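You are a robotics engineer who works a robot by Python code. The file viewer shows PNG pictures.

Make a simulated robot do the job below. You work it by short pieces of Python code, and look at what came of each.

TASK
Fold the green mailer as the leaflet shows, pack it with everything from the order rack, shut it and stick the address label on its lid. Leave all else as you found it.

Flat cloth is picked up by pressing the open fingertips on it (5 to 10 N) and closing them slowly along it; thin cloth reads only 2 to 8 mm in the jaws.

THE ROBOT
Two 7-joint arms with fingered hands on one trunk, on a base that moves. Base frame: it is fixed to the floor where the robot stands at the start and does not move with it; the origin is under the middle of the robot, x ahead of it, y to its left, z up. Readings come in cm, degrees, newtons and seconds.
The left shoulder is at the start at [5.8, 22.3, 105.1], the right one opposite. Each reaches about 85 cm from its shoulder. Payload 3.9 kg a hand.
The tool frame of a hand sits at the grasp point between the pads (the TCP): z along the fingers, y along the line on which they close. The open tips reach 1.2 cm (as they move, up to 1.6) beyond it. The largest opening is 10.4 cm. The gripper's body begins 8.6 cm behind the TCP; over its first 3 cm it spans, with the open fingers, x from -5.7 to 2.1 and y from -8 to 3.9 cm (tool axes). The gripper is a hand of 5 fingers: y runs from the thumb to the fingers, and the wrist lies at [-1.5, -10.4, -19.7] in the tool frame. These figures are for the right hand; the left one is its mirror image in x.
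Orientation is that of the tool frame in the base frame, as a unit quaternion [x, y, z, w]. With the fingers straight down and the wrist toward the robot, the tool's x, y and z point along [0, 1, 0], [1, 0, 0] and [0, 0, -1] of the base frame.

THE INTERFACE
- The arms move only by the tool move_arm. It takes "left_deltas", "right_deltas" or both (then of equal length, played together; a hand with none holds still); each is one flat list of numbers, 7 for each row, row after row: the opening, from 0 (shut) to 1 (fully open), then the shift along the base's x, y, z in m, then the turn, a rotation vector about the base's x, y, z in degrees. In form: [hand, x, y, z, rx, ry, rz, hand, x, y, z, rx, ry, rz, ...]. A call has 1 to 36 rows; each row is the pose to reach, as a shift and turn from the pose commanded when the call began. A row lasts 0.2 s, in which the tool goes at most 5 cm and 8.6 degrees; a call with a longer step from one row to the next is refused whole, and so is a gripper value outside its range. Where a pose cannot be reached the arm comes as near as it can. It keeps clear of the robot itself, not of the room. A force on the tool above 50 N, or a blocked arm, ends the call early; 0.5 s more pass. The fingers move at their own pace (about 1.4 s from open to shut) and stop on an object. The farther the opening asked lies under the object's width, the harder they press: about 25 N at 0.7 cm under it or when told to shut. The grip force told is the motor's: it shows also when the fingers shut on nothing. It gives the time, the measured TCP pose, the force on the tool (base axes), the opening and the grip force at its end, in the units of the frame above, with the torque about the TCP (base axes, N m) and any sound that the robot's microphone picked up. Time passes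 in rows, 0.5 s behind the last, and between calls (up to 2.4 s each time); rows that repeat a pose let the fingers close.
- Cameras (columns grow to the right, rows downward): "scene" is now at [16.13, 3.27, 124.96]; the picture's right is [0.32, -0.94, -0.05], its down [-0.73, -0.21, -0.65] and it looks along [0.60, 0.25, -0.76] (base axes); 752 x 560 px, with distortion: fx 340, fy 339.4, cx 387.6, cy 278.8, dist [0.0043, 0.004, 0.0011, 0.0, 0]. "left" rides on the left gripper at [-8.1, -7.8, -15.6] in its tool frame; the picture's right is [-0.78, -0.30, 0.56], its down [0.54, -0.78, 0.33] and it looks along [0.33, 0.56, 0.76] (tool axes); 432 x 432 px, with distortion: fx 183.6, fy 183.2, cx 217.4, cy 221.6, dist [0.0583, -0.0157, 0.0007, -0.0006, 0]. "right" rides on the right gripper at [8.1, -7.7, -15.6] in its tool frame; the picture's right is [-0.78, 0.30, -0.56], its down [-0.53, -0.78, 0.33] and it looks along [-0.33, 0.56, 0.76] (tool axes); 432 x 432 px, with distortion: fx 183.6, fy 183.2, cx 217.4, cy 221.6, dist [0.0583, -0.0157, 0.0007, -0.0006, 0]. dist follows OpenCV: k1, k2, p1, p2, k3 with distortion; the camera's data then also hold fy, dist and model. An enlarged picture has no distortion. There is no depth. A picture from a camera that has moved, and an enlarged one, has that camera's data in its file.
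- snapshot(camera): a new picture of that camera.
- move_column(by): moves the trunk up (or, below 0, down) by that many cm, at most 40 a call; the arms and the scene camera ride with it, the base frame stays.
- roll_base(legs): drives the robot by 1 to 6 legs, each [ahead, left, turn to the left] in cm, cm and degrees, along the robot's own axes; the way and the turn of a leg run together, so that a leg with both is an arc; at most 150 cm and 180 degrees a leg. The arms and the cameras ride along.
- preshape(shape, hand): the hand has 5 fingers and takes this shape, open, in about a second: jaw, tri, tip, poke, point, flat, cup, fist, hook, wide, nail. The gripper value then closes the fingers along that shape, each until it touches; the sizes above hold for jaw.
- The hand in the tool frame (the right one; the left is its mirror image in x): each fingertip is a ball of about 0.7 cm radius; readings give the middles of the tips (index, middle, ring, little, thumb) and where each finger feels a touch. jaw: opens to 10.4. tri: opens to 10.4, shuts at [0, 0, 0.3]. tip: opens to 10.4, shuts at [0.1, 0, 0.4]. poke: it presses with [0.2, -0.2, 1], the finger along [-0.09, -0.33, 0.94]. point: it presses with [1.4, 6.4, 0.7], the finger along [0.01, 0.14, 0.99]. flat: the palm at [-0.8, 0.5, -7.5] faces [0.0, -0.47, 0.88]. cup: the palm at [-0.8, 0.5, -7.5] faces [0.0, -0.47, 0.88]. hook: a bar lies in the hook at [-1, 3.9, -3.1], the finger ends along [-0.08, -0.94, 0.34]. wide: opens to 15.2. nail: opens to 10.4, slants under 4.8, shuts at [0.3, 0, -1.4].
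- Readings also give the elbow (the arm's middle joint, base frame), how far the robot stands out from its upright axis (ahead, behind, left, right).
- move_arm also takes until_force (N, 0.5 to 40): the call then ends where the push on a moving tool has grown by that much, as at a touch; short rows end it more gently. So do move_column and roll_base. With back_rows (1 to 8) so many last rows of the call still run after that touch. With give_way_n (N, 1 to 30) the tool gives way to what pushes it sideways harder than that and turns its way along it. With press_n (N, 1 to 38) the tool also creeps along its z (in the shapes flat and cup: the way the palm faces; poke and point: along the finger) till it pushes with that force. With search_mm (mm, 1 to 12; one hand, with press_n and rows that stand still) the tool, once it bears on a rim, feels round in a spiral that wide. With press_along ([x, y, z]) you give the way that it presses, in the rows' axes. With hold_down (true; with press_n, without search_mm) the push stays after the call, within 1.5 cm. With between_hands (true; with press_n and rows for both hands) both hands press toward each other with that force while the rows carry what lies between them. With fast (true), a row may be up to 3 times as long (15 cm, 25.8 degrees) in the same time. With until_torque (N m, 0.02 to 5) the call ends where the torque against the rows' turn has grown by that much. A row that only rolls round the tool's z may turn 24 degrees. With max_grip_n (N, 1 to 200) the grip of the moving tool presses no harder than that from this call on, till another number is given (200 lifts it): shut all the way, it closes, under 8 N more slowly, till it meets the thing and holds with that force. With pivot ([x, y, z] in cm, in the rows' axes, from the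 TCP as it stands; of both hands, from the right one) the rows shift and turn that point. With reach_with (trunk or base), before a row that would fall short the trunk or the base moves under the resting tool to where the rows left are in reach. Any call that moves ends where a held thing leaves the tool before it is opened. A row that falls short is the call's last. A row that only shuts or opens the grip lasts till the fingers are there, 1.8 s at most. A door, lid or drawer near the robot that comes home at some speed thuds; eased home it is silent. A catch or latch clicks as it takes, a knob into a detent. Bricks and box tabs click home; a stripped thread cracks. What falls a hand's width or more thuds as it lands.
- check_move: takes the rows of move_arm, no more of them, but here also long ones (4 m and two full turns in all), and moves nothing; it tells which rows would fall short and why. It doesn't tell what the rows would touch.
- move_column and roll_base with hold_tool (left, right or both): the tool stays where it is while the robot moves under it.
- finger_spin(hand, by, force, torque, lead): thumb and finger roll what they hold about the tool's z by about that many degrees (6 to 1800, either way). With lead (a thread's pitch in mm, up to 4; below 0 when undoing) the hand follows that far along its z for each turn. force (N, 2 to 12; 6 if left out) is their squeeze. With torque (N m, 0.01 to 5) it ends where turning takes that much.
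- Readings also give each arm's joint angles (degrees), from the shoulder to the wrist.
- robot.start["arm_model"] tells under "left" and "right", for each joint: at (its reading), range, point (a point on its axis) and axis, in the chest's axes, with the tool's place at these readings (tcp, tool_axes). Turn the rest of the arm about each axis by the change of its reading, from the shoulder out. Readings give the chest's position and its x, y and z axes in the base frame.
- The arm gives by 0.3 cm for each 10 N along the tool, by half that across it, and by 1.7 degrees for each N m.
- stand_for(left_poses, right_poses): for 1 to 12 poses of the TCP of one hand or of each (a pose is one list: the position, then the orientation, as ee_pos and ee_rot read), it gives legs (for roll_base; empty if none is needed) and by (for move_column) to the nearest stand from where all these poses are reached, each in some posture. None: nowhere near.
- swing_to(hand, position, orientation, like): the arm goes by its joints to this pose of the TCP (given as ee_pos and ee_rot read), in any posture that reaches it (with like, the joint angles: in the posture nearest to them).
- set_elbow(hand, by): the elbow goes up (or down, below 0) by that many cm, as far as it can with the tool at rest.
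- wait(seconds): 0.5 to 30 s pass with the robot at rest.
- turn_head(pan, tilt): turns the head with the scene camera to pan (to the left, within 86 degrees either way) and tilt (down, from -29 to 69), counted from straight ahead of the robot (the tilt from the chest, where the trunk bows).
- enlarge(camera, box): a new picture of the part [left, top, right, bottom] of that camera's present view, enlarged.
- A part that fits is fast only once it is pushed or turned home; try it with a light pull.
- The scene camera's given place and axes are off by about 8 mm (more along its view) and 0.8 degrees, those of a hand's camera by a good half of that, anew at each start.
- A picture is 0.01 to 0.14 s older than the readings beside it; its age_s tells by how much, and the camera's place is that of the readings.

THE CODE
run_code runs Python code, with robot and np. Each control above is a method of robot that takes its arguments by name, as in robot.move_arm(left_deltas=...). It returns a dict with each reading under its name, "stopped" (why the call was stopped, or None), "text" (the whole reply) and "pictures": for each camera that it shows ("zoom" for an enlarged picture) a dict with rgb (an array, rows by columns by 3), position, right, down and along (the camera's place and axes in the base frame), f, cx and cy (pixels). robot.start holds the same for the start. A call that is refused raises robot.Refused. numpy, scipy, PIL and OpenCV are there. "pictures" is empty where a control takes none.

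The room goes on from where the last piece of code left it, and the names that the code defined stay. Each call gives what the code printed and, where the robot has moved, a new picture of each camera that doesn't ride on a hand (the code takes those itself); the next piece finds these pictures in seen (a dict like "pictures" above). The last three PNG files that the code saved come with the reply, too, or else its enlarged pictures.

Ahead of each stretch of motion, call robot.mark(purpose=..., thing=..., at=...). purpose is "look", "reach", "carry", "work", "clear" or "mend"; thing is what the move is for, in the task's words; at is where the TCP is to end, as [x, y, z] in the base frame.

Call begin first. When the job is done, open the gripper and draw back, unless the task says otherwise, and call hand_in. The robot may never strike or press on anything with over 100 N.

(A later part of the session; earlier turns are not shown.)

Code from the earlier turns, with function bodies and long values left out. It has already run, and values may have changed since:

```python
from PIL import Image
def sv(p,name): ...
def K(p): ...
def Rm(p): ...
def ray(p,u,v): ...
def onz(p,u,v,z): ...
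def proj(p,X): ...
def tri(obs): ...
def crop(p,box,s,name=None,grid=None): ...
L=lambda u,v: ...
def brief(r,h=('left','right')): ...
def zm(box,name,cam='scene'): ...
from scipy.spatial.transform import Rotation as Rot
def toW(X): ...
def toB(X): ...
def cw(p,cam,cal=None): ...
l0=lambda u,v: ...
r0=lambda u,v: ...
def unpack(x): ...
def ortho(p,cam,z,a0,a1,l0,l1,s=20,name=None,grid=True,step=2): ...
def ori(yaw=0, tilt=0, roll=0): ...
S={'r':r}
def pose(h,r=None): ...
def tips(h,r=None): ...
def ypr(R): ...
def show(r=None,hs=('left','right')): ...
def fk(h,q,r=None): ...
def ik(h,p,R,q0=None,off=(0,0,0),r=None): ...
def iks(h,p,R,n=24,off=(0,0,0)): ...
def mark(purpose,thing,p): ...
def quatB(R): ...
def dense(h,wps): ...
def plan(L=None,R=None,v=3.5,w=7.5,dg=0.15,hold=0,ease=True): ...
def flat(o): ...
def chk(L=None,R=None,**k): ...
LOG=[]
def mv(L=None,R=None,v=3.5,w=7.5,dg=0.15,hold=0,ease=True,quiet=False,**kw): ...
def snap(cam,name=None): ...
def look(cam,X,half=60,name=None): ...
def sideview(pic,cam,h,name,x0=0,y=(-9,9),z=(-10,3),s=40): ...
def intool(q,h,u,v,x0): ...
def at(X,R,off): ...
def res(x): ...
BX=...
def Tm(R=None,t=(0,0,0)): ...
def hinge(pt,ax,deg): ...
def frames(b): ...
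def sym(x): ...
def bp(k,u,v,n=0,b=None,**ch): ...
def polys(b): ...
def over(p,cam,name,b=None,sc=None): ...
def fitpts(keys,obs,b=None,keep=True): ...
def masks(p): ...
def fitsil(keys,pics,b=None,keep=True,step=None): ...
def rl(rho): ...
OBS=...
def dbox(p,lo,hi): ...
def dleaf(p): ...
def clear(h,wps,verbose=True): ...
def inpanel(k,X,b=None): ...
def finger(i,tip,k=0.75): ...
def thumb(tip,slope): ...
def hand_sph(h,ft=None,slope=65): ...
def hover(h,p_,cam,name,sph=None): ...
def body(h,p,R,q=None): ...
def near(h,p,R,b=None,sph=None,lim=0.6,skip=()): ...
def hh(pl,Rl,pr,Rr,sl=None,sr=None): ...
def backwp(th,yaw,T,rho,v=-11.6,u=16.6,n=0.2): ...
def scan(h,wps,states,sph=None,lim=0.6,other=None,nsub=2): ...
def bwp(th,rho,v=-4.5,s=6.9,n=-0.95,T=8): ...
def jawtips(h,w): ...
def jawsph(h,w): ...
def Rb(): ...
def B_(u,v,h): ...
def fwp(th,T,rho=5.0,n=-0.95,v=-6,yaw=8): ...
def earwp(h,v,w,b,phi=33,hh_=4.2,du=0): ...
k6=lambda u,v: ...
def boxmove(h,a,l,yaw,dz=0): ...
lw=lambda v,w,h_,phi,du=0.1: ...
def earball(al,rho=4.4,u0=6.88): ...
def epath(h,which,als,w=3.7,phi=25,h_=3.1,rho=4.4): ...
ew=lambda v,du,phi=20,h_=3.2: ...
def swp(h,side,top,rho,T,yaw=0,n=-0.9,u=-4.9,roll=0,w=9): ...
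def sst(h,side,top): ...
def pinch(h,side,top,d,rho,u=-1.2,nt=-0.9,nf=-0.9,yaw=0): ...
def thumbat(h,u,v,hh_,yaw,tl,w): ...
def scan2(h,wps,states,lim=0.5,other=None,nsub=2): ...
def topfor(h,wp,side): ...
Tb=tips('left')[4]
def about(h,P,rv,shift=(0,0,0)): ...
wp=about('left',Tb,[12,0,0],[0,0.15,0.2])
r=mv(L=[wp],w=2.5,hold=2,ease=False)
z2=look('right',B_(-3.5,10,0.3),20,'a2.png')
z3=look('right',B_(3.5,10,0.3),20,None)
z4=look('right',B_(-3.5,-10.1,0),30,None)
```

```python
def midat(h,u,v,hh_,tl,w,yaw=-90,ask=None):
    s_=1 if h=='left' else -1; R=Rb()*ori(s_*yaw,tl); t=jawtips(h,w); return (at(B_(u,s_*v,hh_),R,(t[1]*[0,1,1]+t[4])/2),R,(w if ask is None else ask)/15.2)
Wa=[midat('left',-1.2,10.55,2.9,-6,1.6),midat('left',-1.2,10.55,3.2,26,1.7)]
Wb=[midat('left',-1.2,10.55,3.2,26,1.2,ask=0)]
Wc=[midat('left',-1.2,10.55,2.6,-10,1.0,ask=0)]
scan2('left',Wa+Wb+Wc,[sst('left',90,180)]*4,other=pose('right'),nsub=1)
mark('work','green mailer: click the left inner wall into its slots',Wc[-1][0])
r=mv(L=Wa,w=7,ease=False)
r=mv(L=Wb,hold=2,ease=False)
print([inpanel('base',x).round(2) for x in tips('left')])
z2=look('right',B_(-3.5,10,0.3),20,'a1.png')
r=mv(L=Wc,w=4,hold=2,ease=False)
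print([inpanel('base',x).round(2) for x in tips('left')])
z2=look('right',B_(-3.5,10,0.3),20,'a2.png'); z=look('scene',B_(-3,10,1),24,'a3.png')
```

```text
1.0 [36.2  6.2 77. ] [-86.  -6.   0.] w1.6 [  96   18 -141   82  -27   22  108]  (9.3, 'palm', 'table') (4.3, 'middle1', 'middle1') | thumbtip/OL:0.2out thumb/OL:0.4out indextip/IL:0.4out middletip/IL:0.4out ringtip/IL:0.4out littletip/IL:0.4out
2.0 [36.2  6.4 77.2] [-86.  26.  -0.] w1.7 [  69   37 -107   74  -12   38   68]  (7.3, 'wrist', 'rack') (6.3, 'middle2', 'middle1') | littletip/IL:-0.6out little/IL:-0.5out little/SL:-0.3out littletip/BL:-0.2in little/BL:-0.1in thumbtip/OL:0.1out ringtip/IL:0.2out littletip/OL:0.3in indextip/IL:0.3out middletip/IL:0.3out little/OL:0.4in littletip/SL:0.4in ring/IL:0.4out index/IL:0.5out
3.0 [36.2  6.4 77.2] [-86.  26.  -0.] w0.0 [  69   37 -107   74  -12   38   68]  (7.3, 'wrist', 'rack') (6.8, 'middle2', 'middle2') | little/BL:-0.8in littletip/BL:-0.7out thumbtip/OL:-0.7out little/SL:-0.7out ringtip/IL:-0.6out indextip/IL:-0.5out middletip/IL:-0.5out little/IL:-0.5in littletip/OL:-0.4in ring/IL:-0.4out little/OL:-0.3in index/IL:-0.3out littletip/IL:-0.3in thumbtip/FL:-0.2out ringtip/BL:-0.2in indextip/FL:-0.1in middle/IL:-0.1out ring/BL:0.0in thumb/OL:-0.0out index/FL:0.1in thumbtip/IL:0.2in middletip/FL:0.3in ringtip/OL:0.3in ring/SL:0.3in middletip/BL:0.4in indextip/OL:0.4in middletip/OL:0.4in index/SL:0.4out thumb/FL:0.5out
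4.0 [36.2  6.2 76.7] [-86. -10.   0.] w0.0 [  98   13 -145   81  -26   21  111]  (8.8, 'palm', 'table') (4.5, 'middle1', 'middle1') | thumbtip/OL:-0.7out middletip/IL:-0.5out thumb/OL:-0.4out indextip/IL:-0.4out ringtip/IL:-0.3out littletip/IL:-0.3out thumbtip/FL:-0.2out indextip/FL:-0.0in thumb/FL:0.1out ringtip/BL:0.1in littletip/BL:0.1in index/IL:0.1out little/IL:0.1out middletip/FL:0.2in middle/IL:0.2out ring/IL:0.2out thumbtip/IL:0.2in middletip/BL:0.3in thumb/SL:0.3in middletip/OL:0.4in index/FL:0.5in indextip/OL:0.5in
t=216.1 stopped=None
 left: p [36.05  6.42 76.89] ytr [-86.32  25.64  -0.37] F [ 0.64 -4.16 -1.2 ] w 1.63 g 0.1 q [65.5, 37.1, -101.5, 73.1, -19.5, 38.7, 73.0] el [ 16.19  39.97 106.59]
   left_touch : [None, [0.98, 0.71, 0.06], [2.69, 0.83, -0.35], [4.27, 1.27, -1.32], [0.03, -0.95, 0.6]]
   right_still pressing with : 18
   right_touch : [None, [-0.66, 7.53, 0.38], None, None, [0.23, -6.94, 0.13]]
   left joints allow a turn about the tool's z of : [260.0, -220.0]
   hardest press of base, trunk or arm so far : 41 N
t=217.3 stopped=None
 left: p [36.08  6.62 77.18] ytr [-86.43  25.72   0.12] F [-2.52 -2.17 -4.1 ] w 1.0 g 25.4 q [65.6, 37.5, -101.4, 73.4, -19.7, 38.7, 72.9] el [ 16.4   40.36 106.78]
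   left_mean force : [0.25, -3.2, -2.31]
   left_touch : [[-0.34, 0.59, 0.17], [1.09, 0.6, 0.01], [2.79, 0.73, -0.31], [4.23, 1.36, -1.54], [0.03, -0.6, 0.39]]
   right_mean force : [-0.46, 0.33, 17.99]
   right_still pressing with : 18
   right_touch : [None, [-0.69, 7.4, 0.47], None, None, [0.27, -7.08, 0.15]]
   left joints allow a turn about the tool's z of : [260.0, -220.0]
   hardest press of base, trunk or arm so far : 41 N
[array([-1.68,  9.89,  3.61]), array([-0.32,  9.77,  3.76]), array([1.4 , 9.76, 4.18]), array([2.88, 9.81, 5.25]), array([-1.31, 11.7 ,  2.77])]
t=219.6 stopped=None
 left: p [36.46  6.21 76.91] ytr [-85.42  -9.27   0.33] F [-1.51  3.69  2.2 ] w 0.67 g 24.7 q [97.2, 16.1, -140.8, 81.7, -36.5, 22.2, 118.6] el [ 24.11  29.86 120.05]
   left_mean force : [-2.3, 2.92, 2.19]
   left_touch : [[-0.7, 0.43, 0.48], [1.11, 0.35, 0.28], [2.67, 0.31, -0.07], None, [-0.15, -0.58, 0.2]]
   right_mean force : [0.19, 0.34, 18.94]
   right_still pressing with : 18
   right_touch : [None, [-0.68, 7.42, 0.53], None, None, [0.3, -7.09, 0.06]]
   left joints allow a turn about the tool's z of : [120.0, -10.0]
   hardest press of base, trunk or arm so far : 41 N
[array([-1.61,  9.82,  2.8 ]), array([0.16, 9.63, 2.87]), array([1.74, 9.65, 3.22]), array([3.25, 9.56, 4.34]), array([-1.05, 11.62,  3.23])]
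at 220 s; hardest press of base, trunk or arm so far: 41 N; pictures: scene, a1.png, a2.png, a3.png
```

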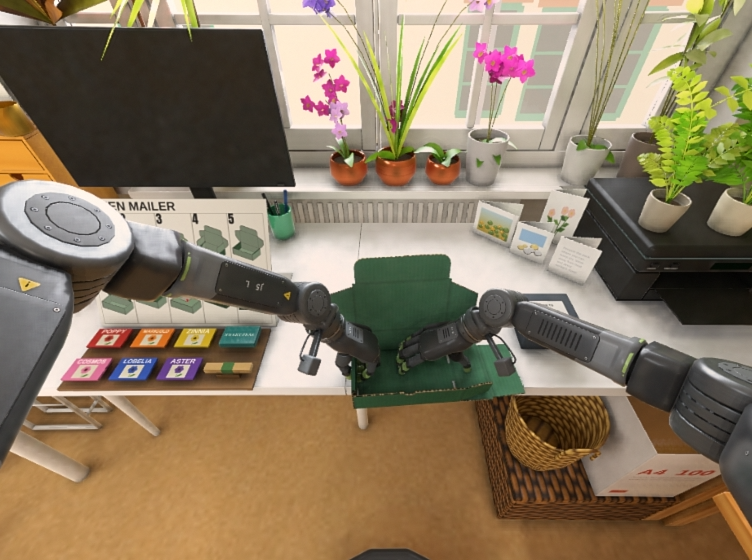

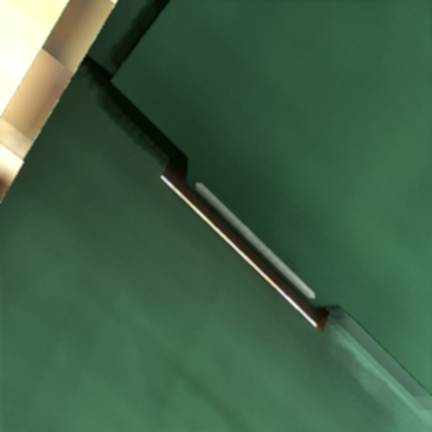

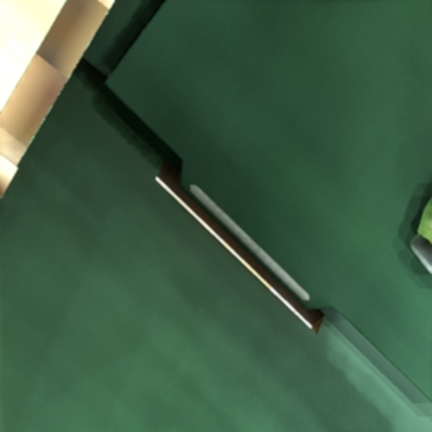

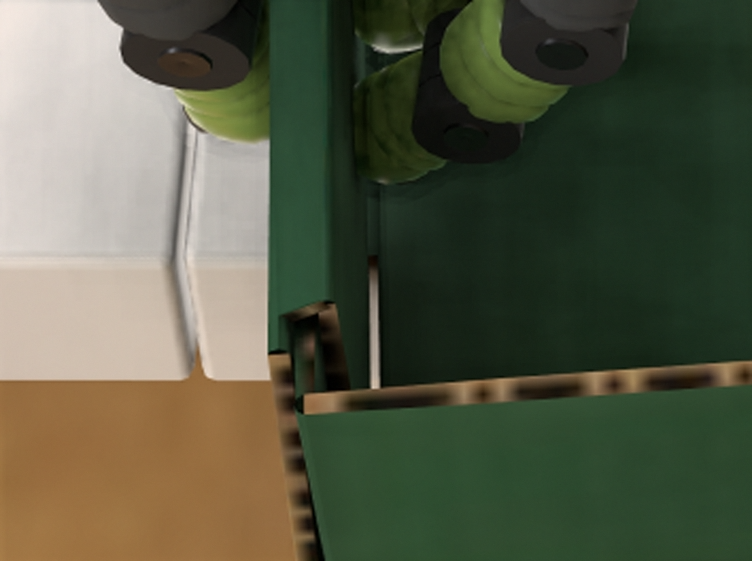

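```python
for x in LOG[-9:]:
    print(x['time_s'],[l for l in x['text'].split('\n') if any(k in l.lower() for k in('sound','click','heard','micro','thud'))], x['left_width'],x['left_grasp_force'])
print([ (x['time_s'],l) for x in LOG for l in x['text'].split('\n') if any(k in l.lower() for k in('sound','click','heard','micro','thud'))])
print(set(k for x in LOG for k in x))
```

```text
199.5 [] 8.07 0.1
203.0 [] 4.49 25.3
206.2 [] 4.18 5.0
208.9 [] 3.27 5.9
212.5 [] 1.31 20.0
214.3 [] 1.06 9.8
216.1 [] 1.63 0.1
217.3 [] 1.0 25.4
219.6 [] 0.67 24.7
[]
{'left_shape', 'right_ft_torque', 'stopped in row 13 (left hand)', 'left_mean force', 'hardest press of base, trunk or arm so far', 'right_still pressing with', 'right_mean force', 'robot x, y, heading', 'stopped', 'right_joint angles', 'left_width', 'left_joint angles', 'the right wrist leant on something, up to 41 N', 'left_touch', 'right_ee_pos', 'right_width', 'left_grasp_force', 'right_shape', 'left_still pressing with', 'right_touch', 'chest axes', 'right_elbow', 'left_ft_torque', 'right_fingertips', 'left_ee_pos', 'stands out', 'pictures', 'right_wrist_force', 'stopped in row 4 (left hand)', "right joints allow a turn about the tool's z of", 'left_elbow', 'time_s', 'left_wrist_force', 'head pan, tilt', 'left_fingertips', 'right_grasp_force', "left joints allow a turn about the tool's z of", 'chest position', 'stopped in row 1 (left hand)', 'trunk travel left (down, up)', 'right_ee_rot', 'left_ee_rot', 'text'}
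at 220 s; hardest press of base, trunk or arm so far: 41 N; pictures: none, as the robot has not moved
```

```python
Wd=[midat('left',-1.2,10.6,3.2,0,3.0)]
mark('clear','green mailer: left side wall',Wd[-1][0])
r=mv(L=Wd,w=5,hold=2,ease=False)
print([inpanel('base',x).round(2) for x in tips('left')])
z2=look('right',B_(-2,10,1),45,'a2.png'); z=look('scene',B_(-3,10,1),30,'a3.png')
```

```text
t=220.9 stopped=None
 left: p [36.2   6.38 77.3 ] ytr [-86.43  -0.52   0.33] F [ 0.55 -0.27  0.7 ] w 3.34 g 0.1 q [91.1, 25.0, -131.3, 82.4, -35.5, 23.8, 108.1] el [ 22.35  34.34 116.76]
   left_mean force : [0.43, -0.56, 0.5]
   left_touch : [None, [1.15, 1.74, 0.52], None, None, None]
   right_mean force : [-0.72, 0.81, 17.7]
   right_still pressing with : 18
   right_touch : [None, [-0.72, 7.36, 0.41], None, None, [0.31, -7.15, 0.16]]
   left joints allow a turn about the tool's z of : [340.0, -20.0]
   hardest press of base, trunk or arm so far : 41 N
[array([-1.85,  8.06,  3.28]), array([-0.14,  8.41,  3.17]), array([1.5 , 8.42, 3.6 ]), array([2.98, 8.19, 4.77]), array([-1.21, 12.97,  3.33])]
at 221 s; hardest press of base, trunk or arm so far: 41 N; pictures: scene, a2.png, a3.png
```

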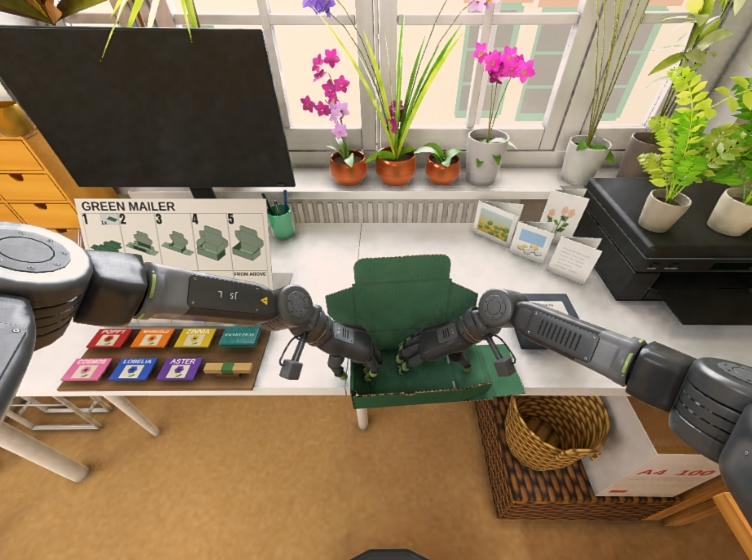

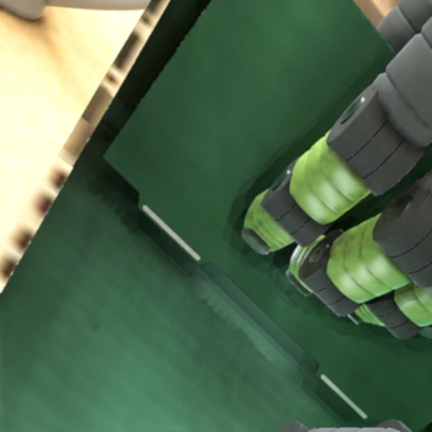

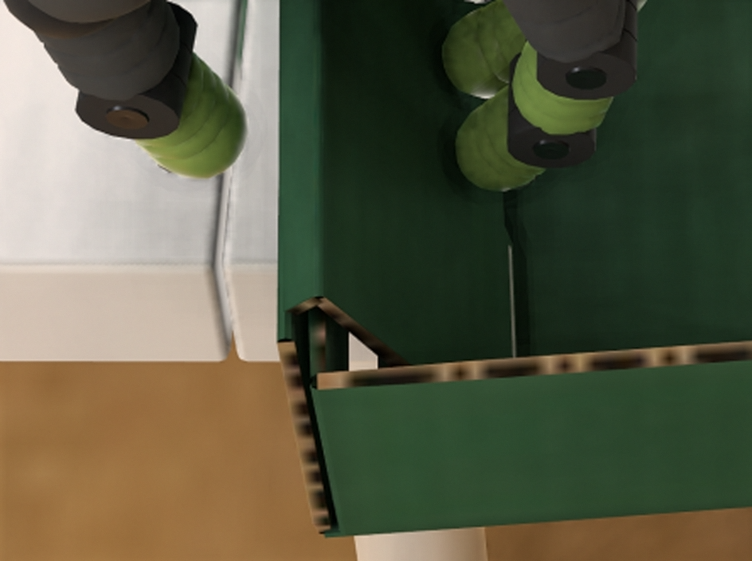

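```python
BX.update(OL=90,SL=58,IL=100)
def fingat(h,u,v,hh_,yaw,tl,w,i=1,roll=0):
    # finger i's ball at box coords (true v sign), yaw in box frame (true sign)
    R=Rb()*ori(yaw,tl,roll); return (at(B_(u,v,hh_),R,jawtips(h,w)[i]),R,w/15.2)
WL1=[fingat('left',0.2,7.9,5.5,-90,6,5),fingat('left',0.8,8.4,8.2,-90,16,8),fingat('left',1.0,10.35,8.5,-90,25,9.5)]
scan2('left',WL1,[BX]*3,other=pose('right'))
WR1=[fingat('right',1.6,2.5,2.3,90,0,12.6),fingat('right',1.2,6.5,2.3,90,0,12.6),fingat('right',1.2,9.4,2.3,90,0,12.6)]
wl=fingat('left',1.0,10.35,7.3,-90,25,9.5)
scan2('right',WR1,[BX,BX,dict(BX,IL=122)],other=wl[:2])
print(hh(wl[0],wl[1],WR1[-1][0],WR1[-1][1],jawsph('left',9.5),jawsph('right',12.6)))
print(bp('IL',0,18.1,-0.2)-B_(0,0,0),inpanel('base',bp('IL',0,18.1,-0.2)))
```

```text
0.5 [36.3  6.6 78.3]  w4.0   (11.0, 'palm', 'table') (4.8, 'middle2', 'middle1') | indextip/IL:0.2out middletip/IL:0.2out ringtip/IL:0.4out
1.0 [36.5  6.9 79.4] [-86.   6.   0.] w5.0 [  88   32 -124   83  -33   27  101]  (12.2, 'palm', 'table') (5.2, 'middle2', 'middle1') | 
1.5 [36.7  7.8 80.2]  w6.5   (13.1, 'palm', 'table') (6.1, 'middle2', 'middle1') | 
2.0 [37.   8.8 81. ] [-86.  16.   0.] w8.0 [  80   40 -112   81  -27   34   88]  (13.6, 'cuff', 'rack') (7.1, 'middletip', 'middle1') | 
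2.5 [37.  10.  80.6]  w8.7   (11.7, 'cuff', 'rack') (8.1, 'middletip', 'middle1') | 
3.0 [37.  11.2 80.2] [-86.  25.   0.] w9.5 [  70   44 -103   76  -20   43   75]  (9.8, 'cuff', 'rack') (9.1, 'middletip', 'middle1') | 
0.5 [39.1 -9.5 74.8]  w12.6   (7.4, 'palm', 'table') (9.4, 'middle2', 'middle1') | 
1.0 [38.9 -8.7 75.6] [94. -0.  0.] w12.6 [ 61  28 -80  68 102 -57 -68]  (8.2, 'palm', 'table') (8.4, 'middle2', 'middle1') | 
1.5 [38.6 -6.7 75.6]  w12.6   (8.2, 'palm', 'table') (6.5, 'middle2', 'middle1') | 
2.0 [38.3 -4.7 75.6] [94. -0.  0.] w12.6 [ 62  24 -82  68  99 -55 -63]  (8.2, 'palm', 'table') (4.5, 'middle2', 'middle1') | 
2.5 [38.2 -3.3 75.6]  w12.6   (8.2, 'palm', 'table') (3.2, 'middle2', 'middle1') | 
3.0 [38.1 -1.8 75.6] [94. -0.  0.] w12.6 [ 62  21 -83  67  98 -54 -61]  (8.2, 'palm', 'table') (1.7, 'middle2', 'middle1') | middle/IL:-0.4out middle/BL:-0.1in index/IL:0.1out indextip/IL:0.1out middletip/IL:0.1out ring/IL:0.1out ringtip/IL:0.1out littletip/IL:0.2out index/FL:0.4in indextip/FL:0.4in middletip/BL:0.4in ring/BL:0.4in ringtip/BL:0.4in middle/OL:0.4in
(-0.1, 'middletip', 'middle1')
[-0.69 10.2   6.85] [ 0.   10.22  6.85]
at 221 s; hardest press of base, trunk or arm so far: 41 N; pictures: none, as the robot has not moved
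```

```python
bq=dict(BX,IL=122)
for w,tl,hf in((15.2,4,2.5),(15.2,7,3.2),(14,6,2.8),(6,14,2.9),(3,24,2.9),(1,35,2.5),(1,42,2.6)):
    wp=fingat('right',1.2,9.35,hf,90,tl,w); q,e,_=ik('right',wp[0],wp[1],np.array(S['r']['right_joint angles']))
    best=min((round(float(dbox(c,lo,hi)-r_),1),n,o) for n,c,r_ in body('right',wp[0],wp[1],q) for o,(lo,hi) in OBS.items())
    print(w,tl,q.round(),round(e,1),best,hh(wl[0],wl[1],wp[0],wp[1],jawsph('left',9.5),jawsph('right',w)),near('right',wp[0],wp[1],bq,jawsph('right',w),0.35))
print([ (x['right_width'],x['right_fingertips']) for x in LOG if x['right_width']>13.5 and x['right_shape']=='wide'][:2])
z=look('scene',B_(2,0,4),45,None); sv(z,'a1.png'); hover('right',z,'scene','a2.png')
```

```text
15.2 4 [ 59.  22. -80.  65. 102. -53. -68.] 0.0 (7.1, 'palm', 'table') (1.0, 'middletip', 'middle1') ringtip/IL:0.1out indextip/IL:0.2out middle/IL:0.2out middletip/IL:0.2out
15.2 7 [ 58.  23. -78.  64. 105. -53. -72.] 0.0 (7.5, 'palm', 'table') (0.8, 'middletip', 'middle1') indextip/IL:0.2out middle/IL:0.2out middletip/IL:0.2out ringtip/IL:0.2out
14 6 [ 58.  22. -79.  65. 104. -53. -70.] 0.0 (7.6, 'palm', 'table') (0.6, 'middletip', 'middle1') middle/IL:0.1out ringtip/IL:0.1out indextip/IL:0.2out middletip/IL:0.2out index/IL:0.3out ring/IL:0.3out
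6 14 [ 56.  20. -74.  63. 109. -52. -74.] 0.0 (9.1, 'palm', 'table') (-1.2, 'middletip', 'middle1') middle/IL:-0.8out middle/BL:-0.6in middle/SL:-0.5in index/IL:-0.5out ring/IL:-0.4out ring/BL:-0.2in middle/OL:-0.1in index/FL:-0.0in index/SL:-0.0in ring/SL:0.0in indextip/IL:0.2out middletip/IL:0.2out ringtip/IL:0.2out index/OL:0.3in ring/OL:0.3in
3 24 [ 50.  17. -67.  58. 116. -54. -86.] 0.0 (8.3, 'cuff', 'table') (-1.2, 'middletip', 'middle1') middle/IL:-0.8out middle/BL:-0.6in index/IL:-0.6out middle/SL:-0.5in ring/IL:-0.5out ring/BL:-0.2in index/FL:-0.1in middle/OL:-0.1in index/SL:-0.1in ring/SL:-0.1in index/OL:0.2in indextip/IL:0.2out middletip/IL:0.2out ring/OL:0.3in ringtip/IL:0.3out
1 35 [  46.   14.  -59.   49.  124.  -61. -100.] 0.0 (6.3, 'cuff', 'table') (-0.8, 'middletip', 'middle1') middle/IL:-0.7out middle/BL:-0.4in index/IL:-0.4out ring/IL:-0.3out wrist/WR:-0.2in middle/SL:-0.1in index/FL:0.0in ring/BL:0.0in middle/OL:0.1in index/SL:0.2in indextip/IL:0.2out middletip/IL:0.2out ring/SL:0.3in ringtip/IL:0.3out
1 42 [  44.   11.  -54.   42.  128.  -67. -108.] 0.0 (4.5, 'wrist', 'table') (-0.3, 'middletip', 'middle1') wrist/WR:-0.7in middle/IL:-0.5out middle/BL:-0.2in index/IL:-0.2out ring/IL:0.0out cam/F:0.2out index/FL:0.2in indextip/IL:0.2out middletip/IL:0.2out ring/BL:0.3in middle/OL:0.3in middle/SL:0.3in
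[(15.16, [[0.61, 8.18, -1.4], [-1.12, 8.28, -1.31], [-2.82, 8.29, -1.65], [-4.64, 7.79, -3.79], [0.01, -8.3, -1.47]]), (15.16, [[0.61, 8.18, -1.4], [-1.12, 8.28, -1.31], [-2.82, 8.29, -1.65], [-4.64, 7.79, -3.79], [0.01, -8.3, -1.47]])]
at 221 s; hardest press of base, trunk or arm so far: 41 N; pictures: a1.png, a2.png
```

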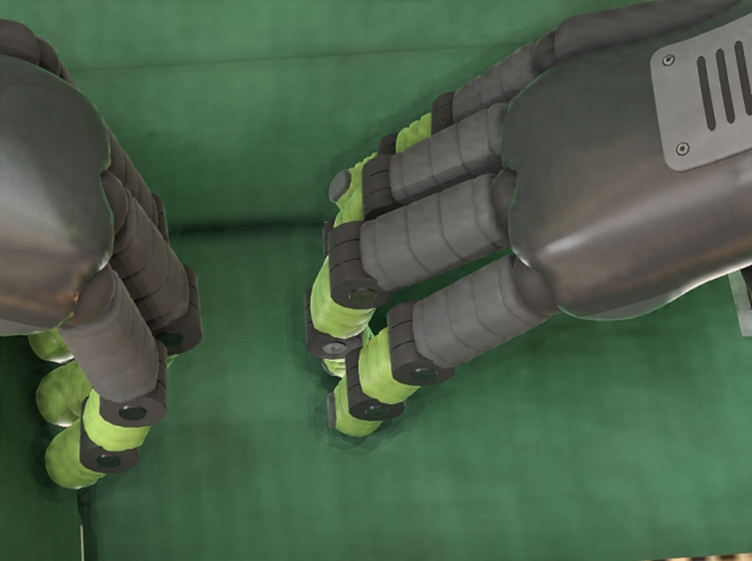

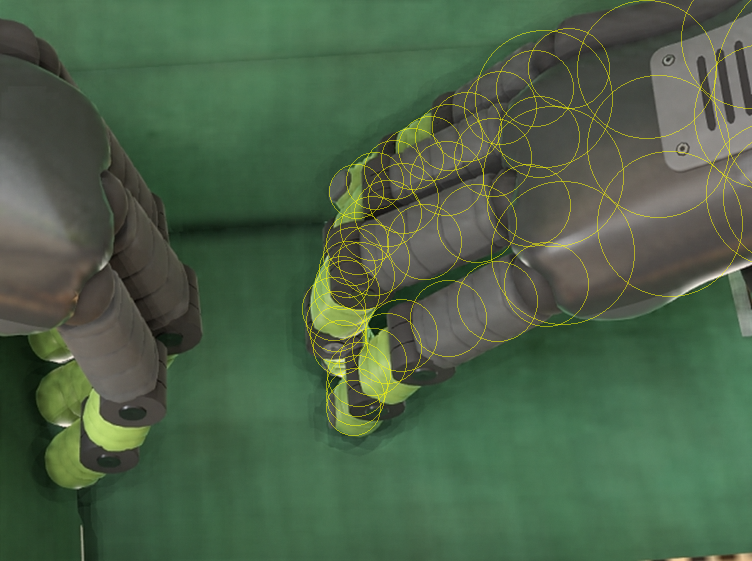

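```python
WR1=[fingat('right',0.3,1.0,2.0,87,1,13.5,i=0),fingat('right',0.1,3.0,2.3,83,3,15.2,i=0),fingat('right',-0.3,6.0,2.3,78,3,15.2,i=0)]
WR2=[fingat('right',-0.3,9.6,2.2,78,3,15.2,i=0)]
WL1[-1]=fingat('left',1.0,10.3,8.1,-90,25,9.5)
scan2('right',WR1+WR2,[BX]*3+[bq],other=wl[:2],nsub=1)
print(hh(wl[0],wl[1],WR2[-1][0],WR2[-1][1],jawsph('left',9.5),jawsph('right',15.2)))
mark('reach','green mailer: top fold of the left wall',WL1[-1][0])
r=mv(L=WL1,R=WR1,v=2,w=6)
print([inpanel('base',x).round(2) for x in tips('left')],[inpanel('base',x).round(2) for x in tips('right')])
z=look('scene',B_(0,9,4),45,None); over(z,'scene','a1.png'); z2=look('right',B_(-1,10,4),70,None); over(z2,'right','a2.png')
```

```text
1.0 [ 39.1 -10.6  74.8] [91.  1.  0.] w13.5 [ 59  30 -79  68 103 -55 -69]  (7.5, 'palm', 'table') (10.2, 'middle2', 'middle2') | 
2.0 [38.2 -9.5 74.3] [87.  3.  0.] w15.2 [ 58  32 -79  72 102 -50 -64]  (7.0, 'palm', 'table') (8.7, 'middle2', 'middle2') | 
3.0 [36.8 -6.5 74.3] [82.  3.  0.] w15.2 [ 57  31 -82  78  94 -44 -51]  (7.0, 'palm', 'table') (6.0, 'middle2', 'middle2') | 
4.0 [36.6 -2.9 74.2] [82.  3.  0.] w15.2 [ 58  27 -83  77  91 -43 -46]  (6.9, 'palm', 'table') (3.0, 'middle2', 'middle2') | indextip/IL:-0.1out index/IL:0.1out indextip/FL:0.3in middle/IL:0.3out middletip/IL:0.3out index/FL:0.5in
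(1.2, 'middletip', 'middle1')
t=223.3 stopped=None
 left: p [37.09 10.98 79.87] ytr [-86.12  25.32  -0.23] F [ 0.09 -0.76  0.2 ] w 9.65 g 0.1 q [69.4, 43.3, -101.5, 75.5, -20.5, 43.2, 75.3] el [ 14.94  42.71 108.83]
 right: p [36.6  -6.71 73.24] ytr [82.11  1.42  0.58] F [-0.27 -0.55  0.5 ] w 15.24 g 0.0 q [57.1, 30.9, -82.0, 77.0, 93.3, -44.8, -50.5] el [ 16.16 -37.83 102.15]
   left joints allow a turn about the tool's z of : [360.0, -210.0]
   right joints allow a turn about the tool's z of : [170.0, -120.0]
   hardest press of base, trunk or arm so far : 41 N
[array([-0.59, 10.17,  7.99]), array([ 1.14, 10.22,  8.12]), array([ 2.77, 10.19,  8.4 ]), array([ 4.28, 11.02, 10.01]), array([ 0.05, 20.1 ,  3.56])] [array([-0.63,  5.67,  1.2 ]), array([1.02, 5.51, 1.02]), array([2.7 , 5.21, 1.46]), array([4.39, 4.18, 3.44]), array([ -3.41, -10.6 ,   0.84])]
at 223 s; hardest press of base, trunk or arm so far: 41 N; pictures: scene, a1.png, a2.png
```

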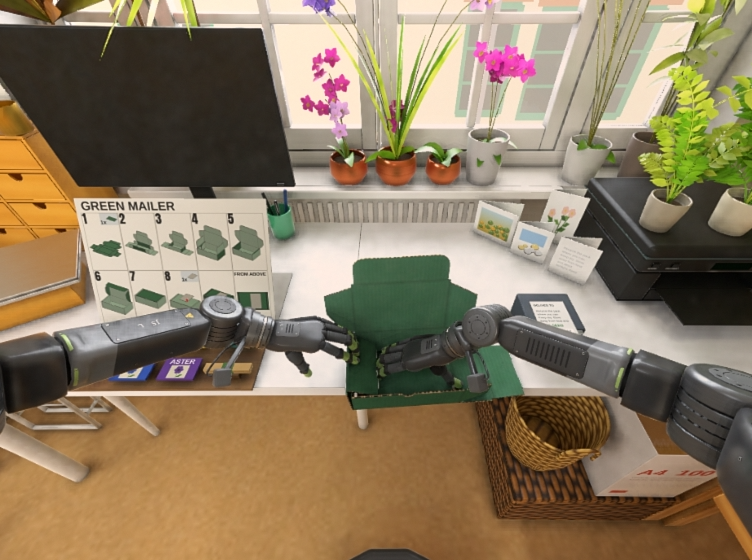

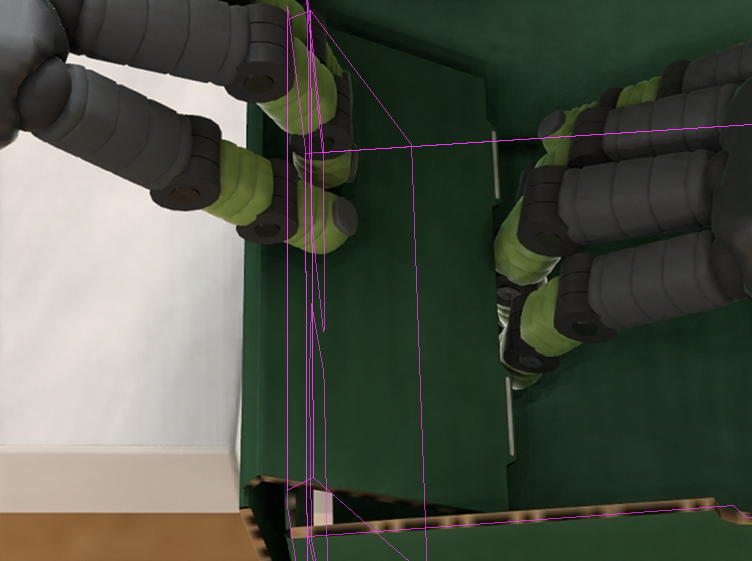

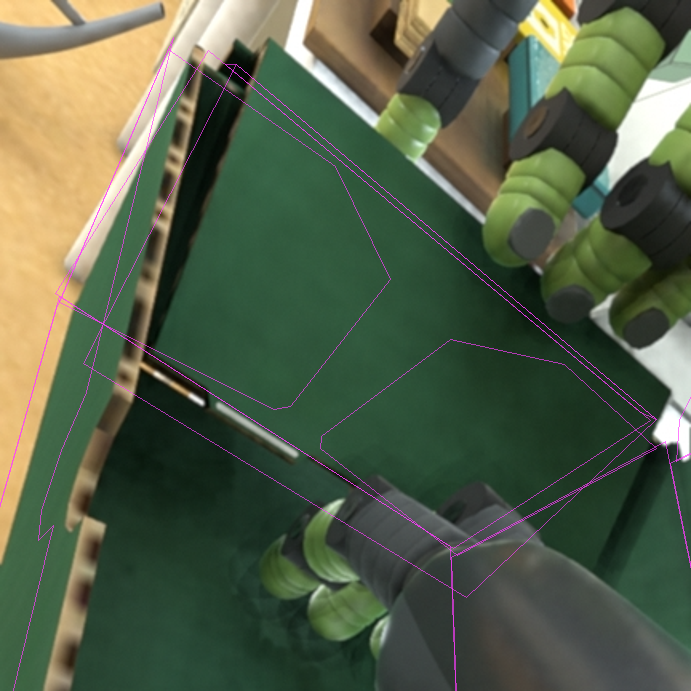

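```python
obs=[(z,'scene','OL',(-6.85,17.4),(244,512)),(z,'scene','IL',(-6.4,18.1),(260,479)),(z,'scene','IL',(6.08,24.28),(484,76)),
(z2,'right','IL',(-6.4,18.1),k6(270,42)),(z2,'right','IL',(6.4,18.1),k6(672,388)),(z,'scene','F',(-13.15,10.55),(287,532)),(z,'scene','F',(-13.15,1.15),(713,500)),(z2,'right','F',(-13.15,10.55),k6(203,50)),(z2,'right','F',(-13.15,1.15),k6(131,396))]
o=fitpts(['l','F','OL','SL','IL'],obs,keep=False)
b=dict(BX,**o); over(z,'scene','a1.png',b); over(z2,'right','a2.png',b)
for k,v in(('OL',17.4),('IL',18.1),('IL',24.28)): print(k,inpanel('base',bp(k,0,v,0,b=b),b).round(2))
```

```text
{'l': -3.79, 'F': 86.99, 'OL': 84.8, 'SL': 48.1, 'IL': 75.92} res [ -1.  -2.   3.  -1.  -0.  -0. -15.  -7. -10.  -1.   3. -18.  -0. -16.  -1.  -4.  -3.  -3.]
OL [ 0.   11.58  6.37]
IL [ 0.   11.1   6.89]
IL [0.   5.69 3.91]
at 223 s; hardest press of base, trunk or arm so far: 41 N; pictures: a1.png, a2.png
```

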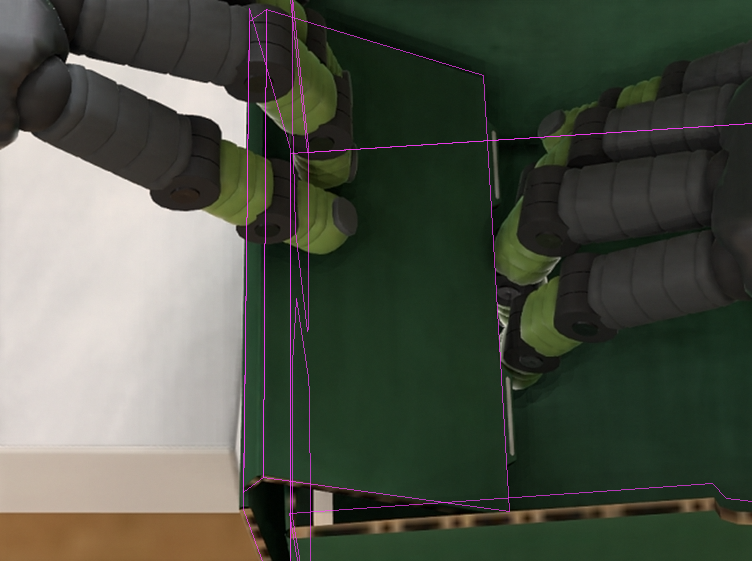

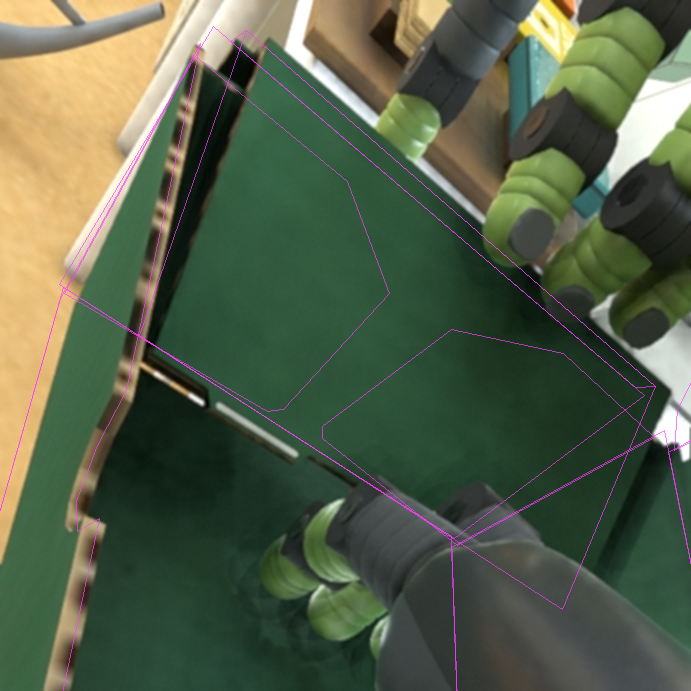

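```python
BX.update(l=-3.85,F=83,OL=85,SL=48,IL=76)
WR1=[fingat('right',-0.3,3.3,2.3,78,3,15.2,i=0),fingat('right',-0.3,3.4,5.0,78,4,15.2,i=0),fingat('right',-0.3,5.6,6.6,78,6,15.2,i=0)]
WL1=[fingat('left',1.0,10.3,8.3,-90,25,9.5),fingat('left',1.0,10.9,8.3,-90,25,9.5),fingat('left',1.0,11.05,7.95,-90,25,9.5)]
scan2('right',WR1,[BX]*3,other=pose('left')); scan2('left',WL1,[BX]*3,nsub=1)
mark('reach','green mailer: left inner wall and its top fold',WR1[-1][0])
r=mv(L=WL1,R=WR1,v=2,w=6)
print([inpanel('base',x).round(2) for x in tips('left')],[inpanel('base',x).round(2) for x in tips('right')])
p,R=pose('left'); d=Rb().apply([0,-0.6,0])
mark('work','green mailer: hold the left wall by its top fold',p+d)
r=mv(L=[(p,R),(p+d,R)],v=0.2,hold=2,ease=False,press_n=5,press_along=[0,0,-1],hold_down=True)
print([inpanel('base',x).round(2) for x in tips('left')])
z=look('scene',B_(0,9,4),45,None); over(z,'scene','a1.png'); z2=look('right',B_(-1,10,4),70,None); over(z2,'right','a2.png')
```

```text
0.5 [36.8 -7.8 73.8]  w15.2   (6.4, 'palm', 'table') (5.9, 'middletip', 'middle1') | thumbtip/OR:0.3in
1.0 [37.  -8.8 74.3] [82.  3.  0.] w15.2 [ 57  34 -80  78  96 -45 -54]  (7.0, 'palm', 'table') (6.6, 'middletip', 'middle2') | 
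1.5 [37.  -8.8 75.5]  w15.2   (8.3, 'palm', 'table') (6.0, 'middletip', 'middle2') | 
2.0 [37.  -8.7 76.8] [82.  4.  0.] w15.2 [ 58  36 -80  82  96 -46 -51]  (9.6, 'palm', 'table') (5.6, 'indextip', 'index2') | 
2.5 [37.  -7.6 77.5]  w15.2   (10.3, 'palm', 'table') (4.3, 'indextip', 'index2') | 
3.0 [36.9 -6.4 78.1] [82.  6.  0.] w15.2 [ 59  35 -79  83  96 -45 -49]  (10.9, 'palm', 'table') (3.1, 'indextip', 'indextip') | 
1.0 [37.  11.5 80. ] [-86.  25.   0.] w9.5 [  70   44 -102   76  -21   43   75]  (9.4, 'cuff', 'rack')  | 
2.0 [37.  12.1 80. ] [-86.  25.   0.] w9.5 [  70   45 -101   76  -21   44   75]  (9.1, 'cuff', 'rack')  | 
3.0 [36.9 12.3 79.7] [-86.  25.   0.] w9.5 [  69   45 -101   75  -20   44   74]  (8.8, 'cuff', 'rack')  | middletip/SL:0.2out indextip/IL:0.2out middletip/IL:0.2out indextip/SL:0.3out
t=224.8 stopped=None
 left: p [36.93 12.48 79.77] ytr [-86.11  25.43  -0.26] F [-0.05  0.54 -0.2 ] w 9.65 g 0.0 q [68.9, 44.7, -101.1, 75.2, -20.4, 44.7, 74.2] el [ 14.57  43.42 108.68]
 right: p [36.85 -6.27 77.99] ytr [81.56  5.85 -0.19] F [-0.01  0.32  0.2 ] w 15.24 g 0.1 q [58.7, 35.0, -79.5, 84.0, 95.3, -44.6, -48.5] el [ 15.78 -40.08 103.42]
   left joints allow a turn about the tool's z of : [260.0, -210.0]
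   right joints allow a turn about the tool's z of : [200.0, -130.0]
   hardest press of base, trunk or arm so far : 41 N
[array([-0.67, 11.34,  7.9 ]), array([ 1.06, 11.39,  8.03]), array([ 2.69, 11.36,  8.31]), array([ 4.2 , 12.19,  9.92]), array([-0.03, 21.26,  3.45])] [array([-0.36,  5.59,  6.56]), array([1.3 , 5.43, 6.42]), array([2.96, 5.08, 6.89]), array([4.59, 3.9 , 8.83]), array([ -3.27, -10.57,   4.94])]
t=226.6 stopped=None
 left: p [36.8  11.83 79.07] ytr [-85.67  25.1   -0.18] F [0.09 0.29 1.8 ] w 9.67 g 0.0 q [68.1, 43.7, -101.0, 74.7, -20.3, 43.5, 74.1] el [ 14.71  43.3  108.29]
   left_mean force : [-0.23, -0.39, 2.99]
   left_still pressing with : 5
   left_touch : [[-0.59, 5.03, 0.74], [1.14, 5.01, 0.71], None, None, None]
   right_mean force : [-0.17, -0.04, -0.07]
   left joints allow a turn about the tool's z of : [260.0, -210.0]
   hardest press of base, trunk or arm so far : 41 N
[array([-0.8 , 10.53,  7.34]), array([ 0.83, 10.47,  7.36]), array([ 2.56, 10.73,  7.58]), array([ 4.06, 11.57,  9.2 ]), array([-0.24, 20.64,  2.77])]
at 227 s; hardest press of base, trunk or arm so far: 41 N; pictures: scene, a1.png, a2.png
```

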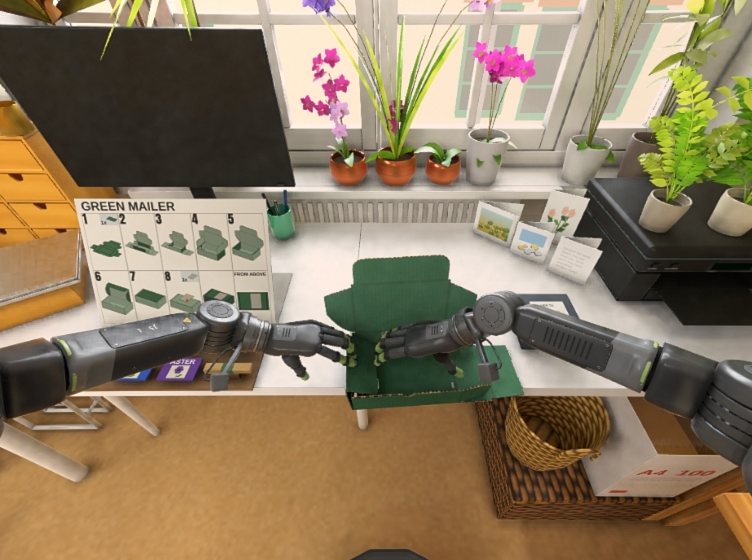

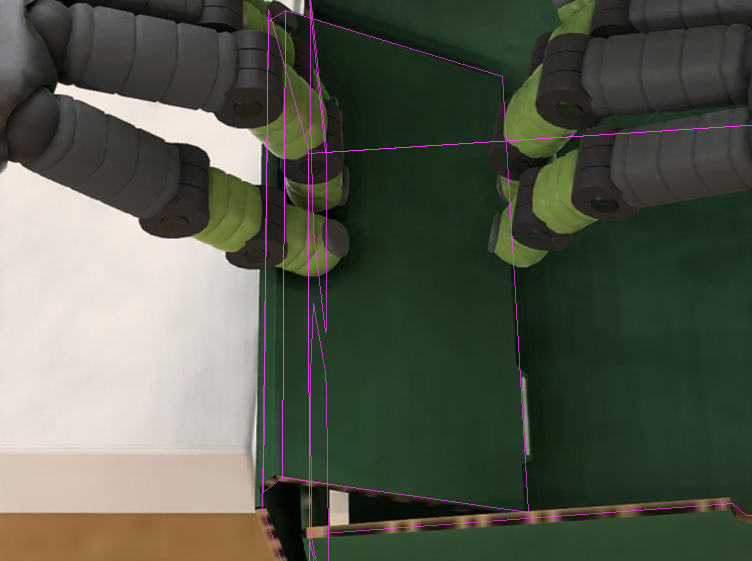

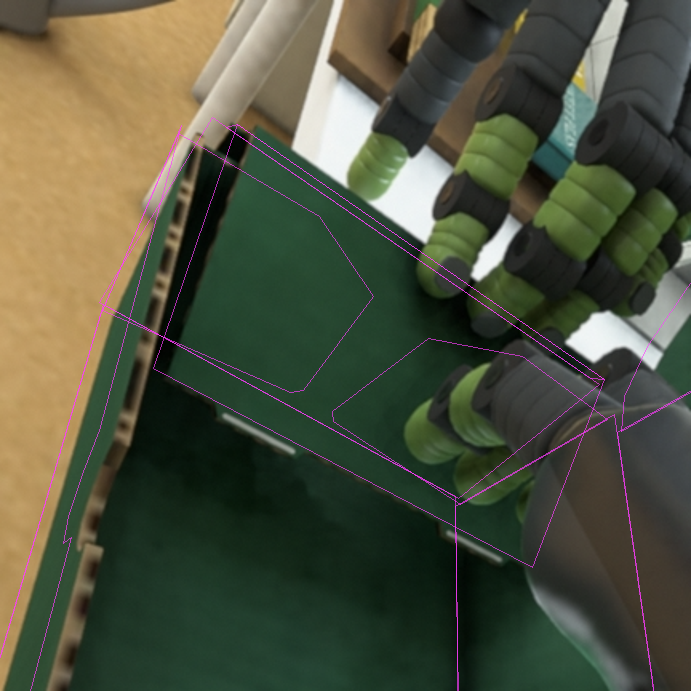

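```python
WL2=[fingat('left',1.0,10.9,8.2,-90,25,9.5),fingat('left',1.0,11.4,8.0,-90,25,9.5),fingat('left',1.0,11.35,7.5,-90,25,9.5),fingat('left',1.0,10.45,7.4,-90,25,9.5)]
mark('work','green mailer: draw the left wall upright by its top fold',WL2[-1][0])
r=mv(L=WL2,v=0.45,ease=False,hold=1)
print([inpanel('base',x).round(2) for x in tips('left')])
z=look('scene',B_(0,9,4),45,None); over(z,'scene','a1.png',dict(BX,OL=90))
```

```text
t=228.5 stopped=None
 left: p [37.   11.54 78.98] ytr [-86.23  25.14   0.18] F [0.13 0.8  0.8 ] w 9.64 g 0.1 q [68.2, 43.2, -100.9, 74.1, -20.7, 43.9, 73.9] el [ 15.15  42.71 107.99]
   left_touch : [[-0.55, 5.07, 0.68], [1.11, 5.0, 0.72], None, None, None]
   left joints allow a turn about the tool's z of : [260.0, -210.0]
   hardest press of base, trunk or arm so far : 41 N
[array([-0.68, 10.24,  7.25]), array([ 0.91, 10.33,  7.26]), array([ 2.68, 10.41,  7.51]), array([ 4.18, 11.24,  9.14]), array([-0.02, 20.33,  2.68])]
at 228 s; hardest press of base, trunk or arm so far: 41 N; pictures: scene, a1.png
```

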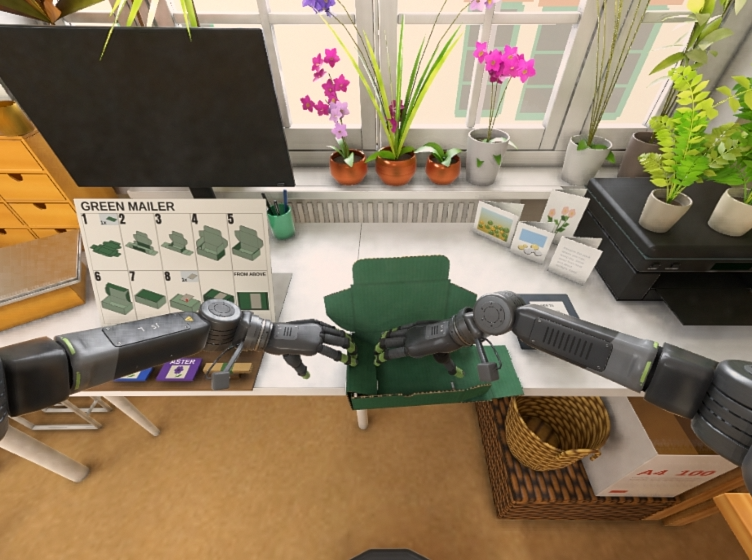

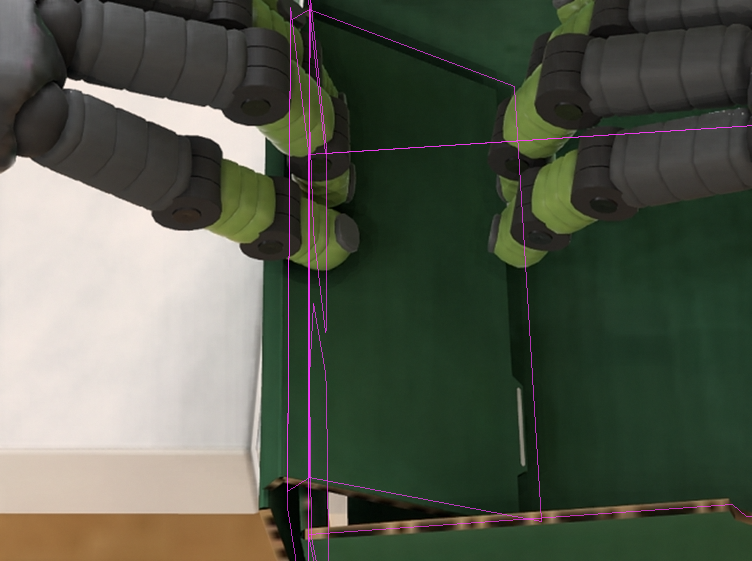

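```python
BX.update(OL=83.5,SL=50,IL=80)
WL3=[fingat('left',1.0,10.8,8.6,-90,28,8.5),fingat('left',1.0,10.7,8.9,-90,38,2.5),fingat('left',1.0,10.75,8.7,-90,40,0.7),fingat('left',1.0,10.85,7.8,-90,40,0.7)]
scan2('left',WL3,[BX]*4,other=pose('right'))
mark('reach','green mailer: top fold of the left wall',WL3[-1][0])
r=mv(L=WL3,v=[1.5,1.5,1,0.45],dg=0.12,ease=False,hold=1)
print([inpanel('base',x).round(2) for x in tips('left')])
z=look('scene',B_(0,9,4),45,None); over(z,'scene','a1.png'); z2=look('right',B_(0,10,6),45,'a2.png')
```

```text
0.5 [37.  11.5 79.7]  w9.0   (8.8, 'cuff', 'rack') (3.8, 'indextip', 'index2') | indextip/IL:0.4out middletip/IL:0.4out
1.0 [37.  11.5 80.3] [-86.  28.  -0.] w8.5 [ 67  44 -99  75 -19  46  72]  (9.1, 'cuff', 'rack') (4.2, 'middletip', 'middle2') | 
1.5 [37.1 10.1 81. ]  w5.5   (8.6, 'wrist', 'rack') (4.1, 'middle2', 'middle2') | 
2.0 [37.2  8.7 81.8] [-86.  38.   0.] w2.5 [ 61  42 -92  72 -12  50  66]  (7.6, 'wrist', 'rack') (3.9, 'middle2', 'middle2') | 
2.5 [37.2  8.3 81.9]  w1.6   (7.4, 'wrist', 'rack') (3.9, 'middle2', 'middle2') | 
3.0 [37.2  8.  82.1] [-86.  40.  -0.] w0.7 [ 60  41 -91  71 -11  51  65]  (7.2, 'wrist', 'rack') (3.9, 'middle2', 'middle2') | thumbtip/SL:0.4out
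3.5 [37.2  8.  81.6]  w0.7   (6.7, 'wrist', 'rack') (3.8, 'middle2', 'middle2') | thumbtip/SL:0.1out thumbtip/OL:0.2out
4.0 [37.2  8.1 81.2] [-86.  40.  -0.] w0.7 [ 59  41 -91  69 -10  52  64]  (6.3, 'wrist', 'rack') (3.7, 'middle2', 'middle2') | thumbtip/OL:-0.0out thumbtip/SL:0.0out indextip/IL:0.1out middletip/IL:0.1out indextip/SL:0.3out middletip/SL:0.3out ringtip/IL:0.4out ringtip/SL:0.5out
t=230.7 stopped=None
 left: p [37.35  8.13 81.12] ytr [-86.24  39.55  -0.1 ] F [ 0.23  0.77 -0.5 ] w 0.76 g 0.1 q [59.9, 40.5, -90.8, 69.3, -11.2, 51.3, 64.4] el [ 14.29  41.71 104.55]
   left joints allow a turn about the tool's z of : [360.0, -230.0]
   hardest press of base, trunk or arm so far : 41 N
[array([-0.4 , 10.96,  7.78]), array([ 1.12, 10.96,  7.73]), array([ 2.81, 11.12,  8.16]), array([ 4.32, 11.73,  9.2 ]), array([-0.04, 12.56,  6.63])]
at 231 s; hardest press of base, trunk or arm so far: 41 N; pictures: scene, a1.png, a2.png
```

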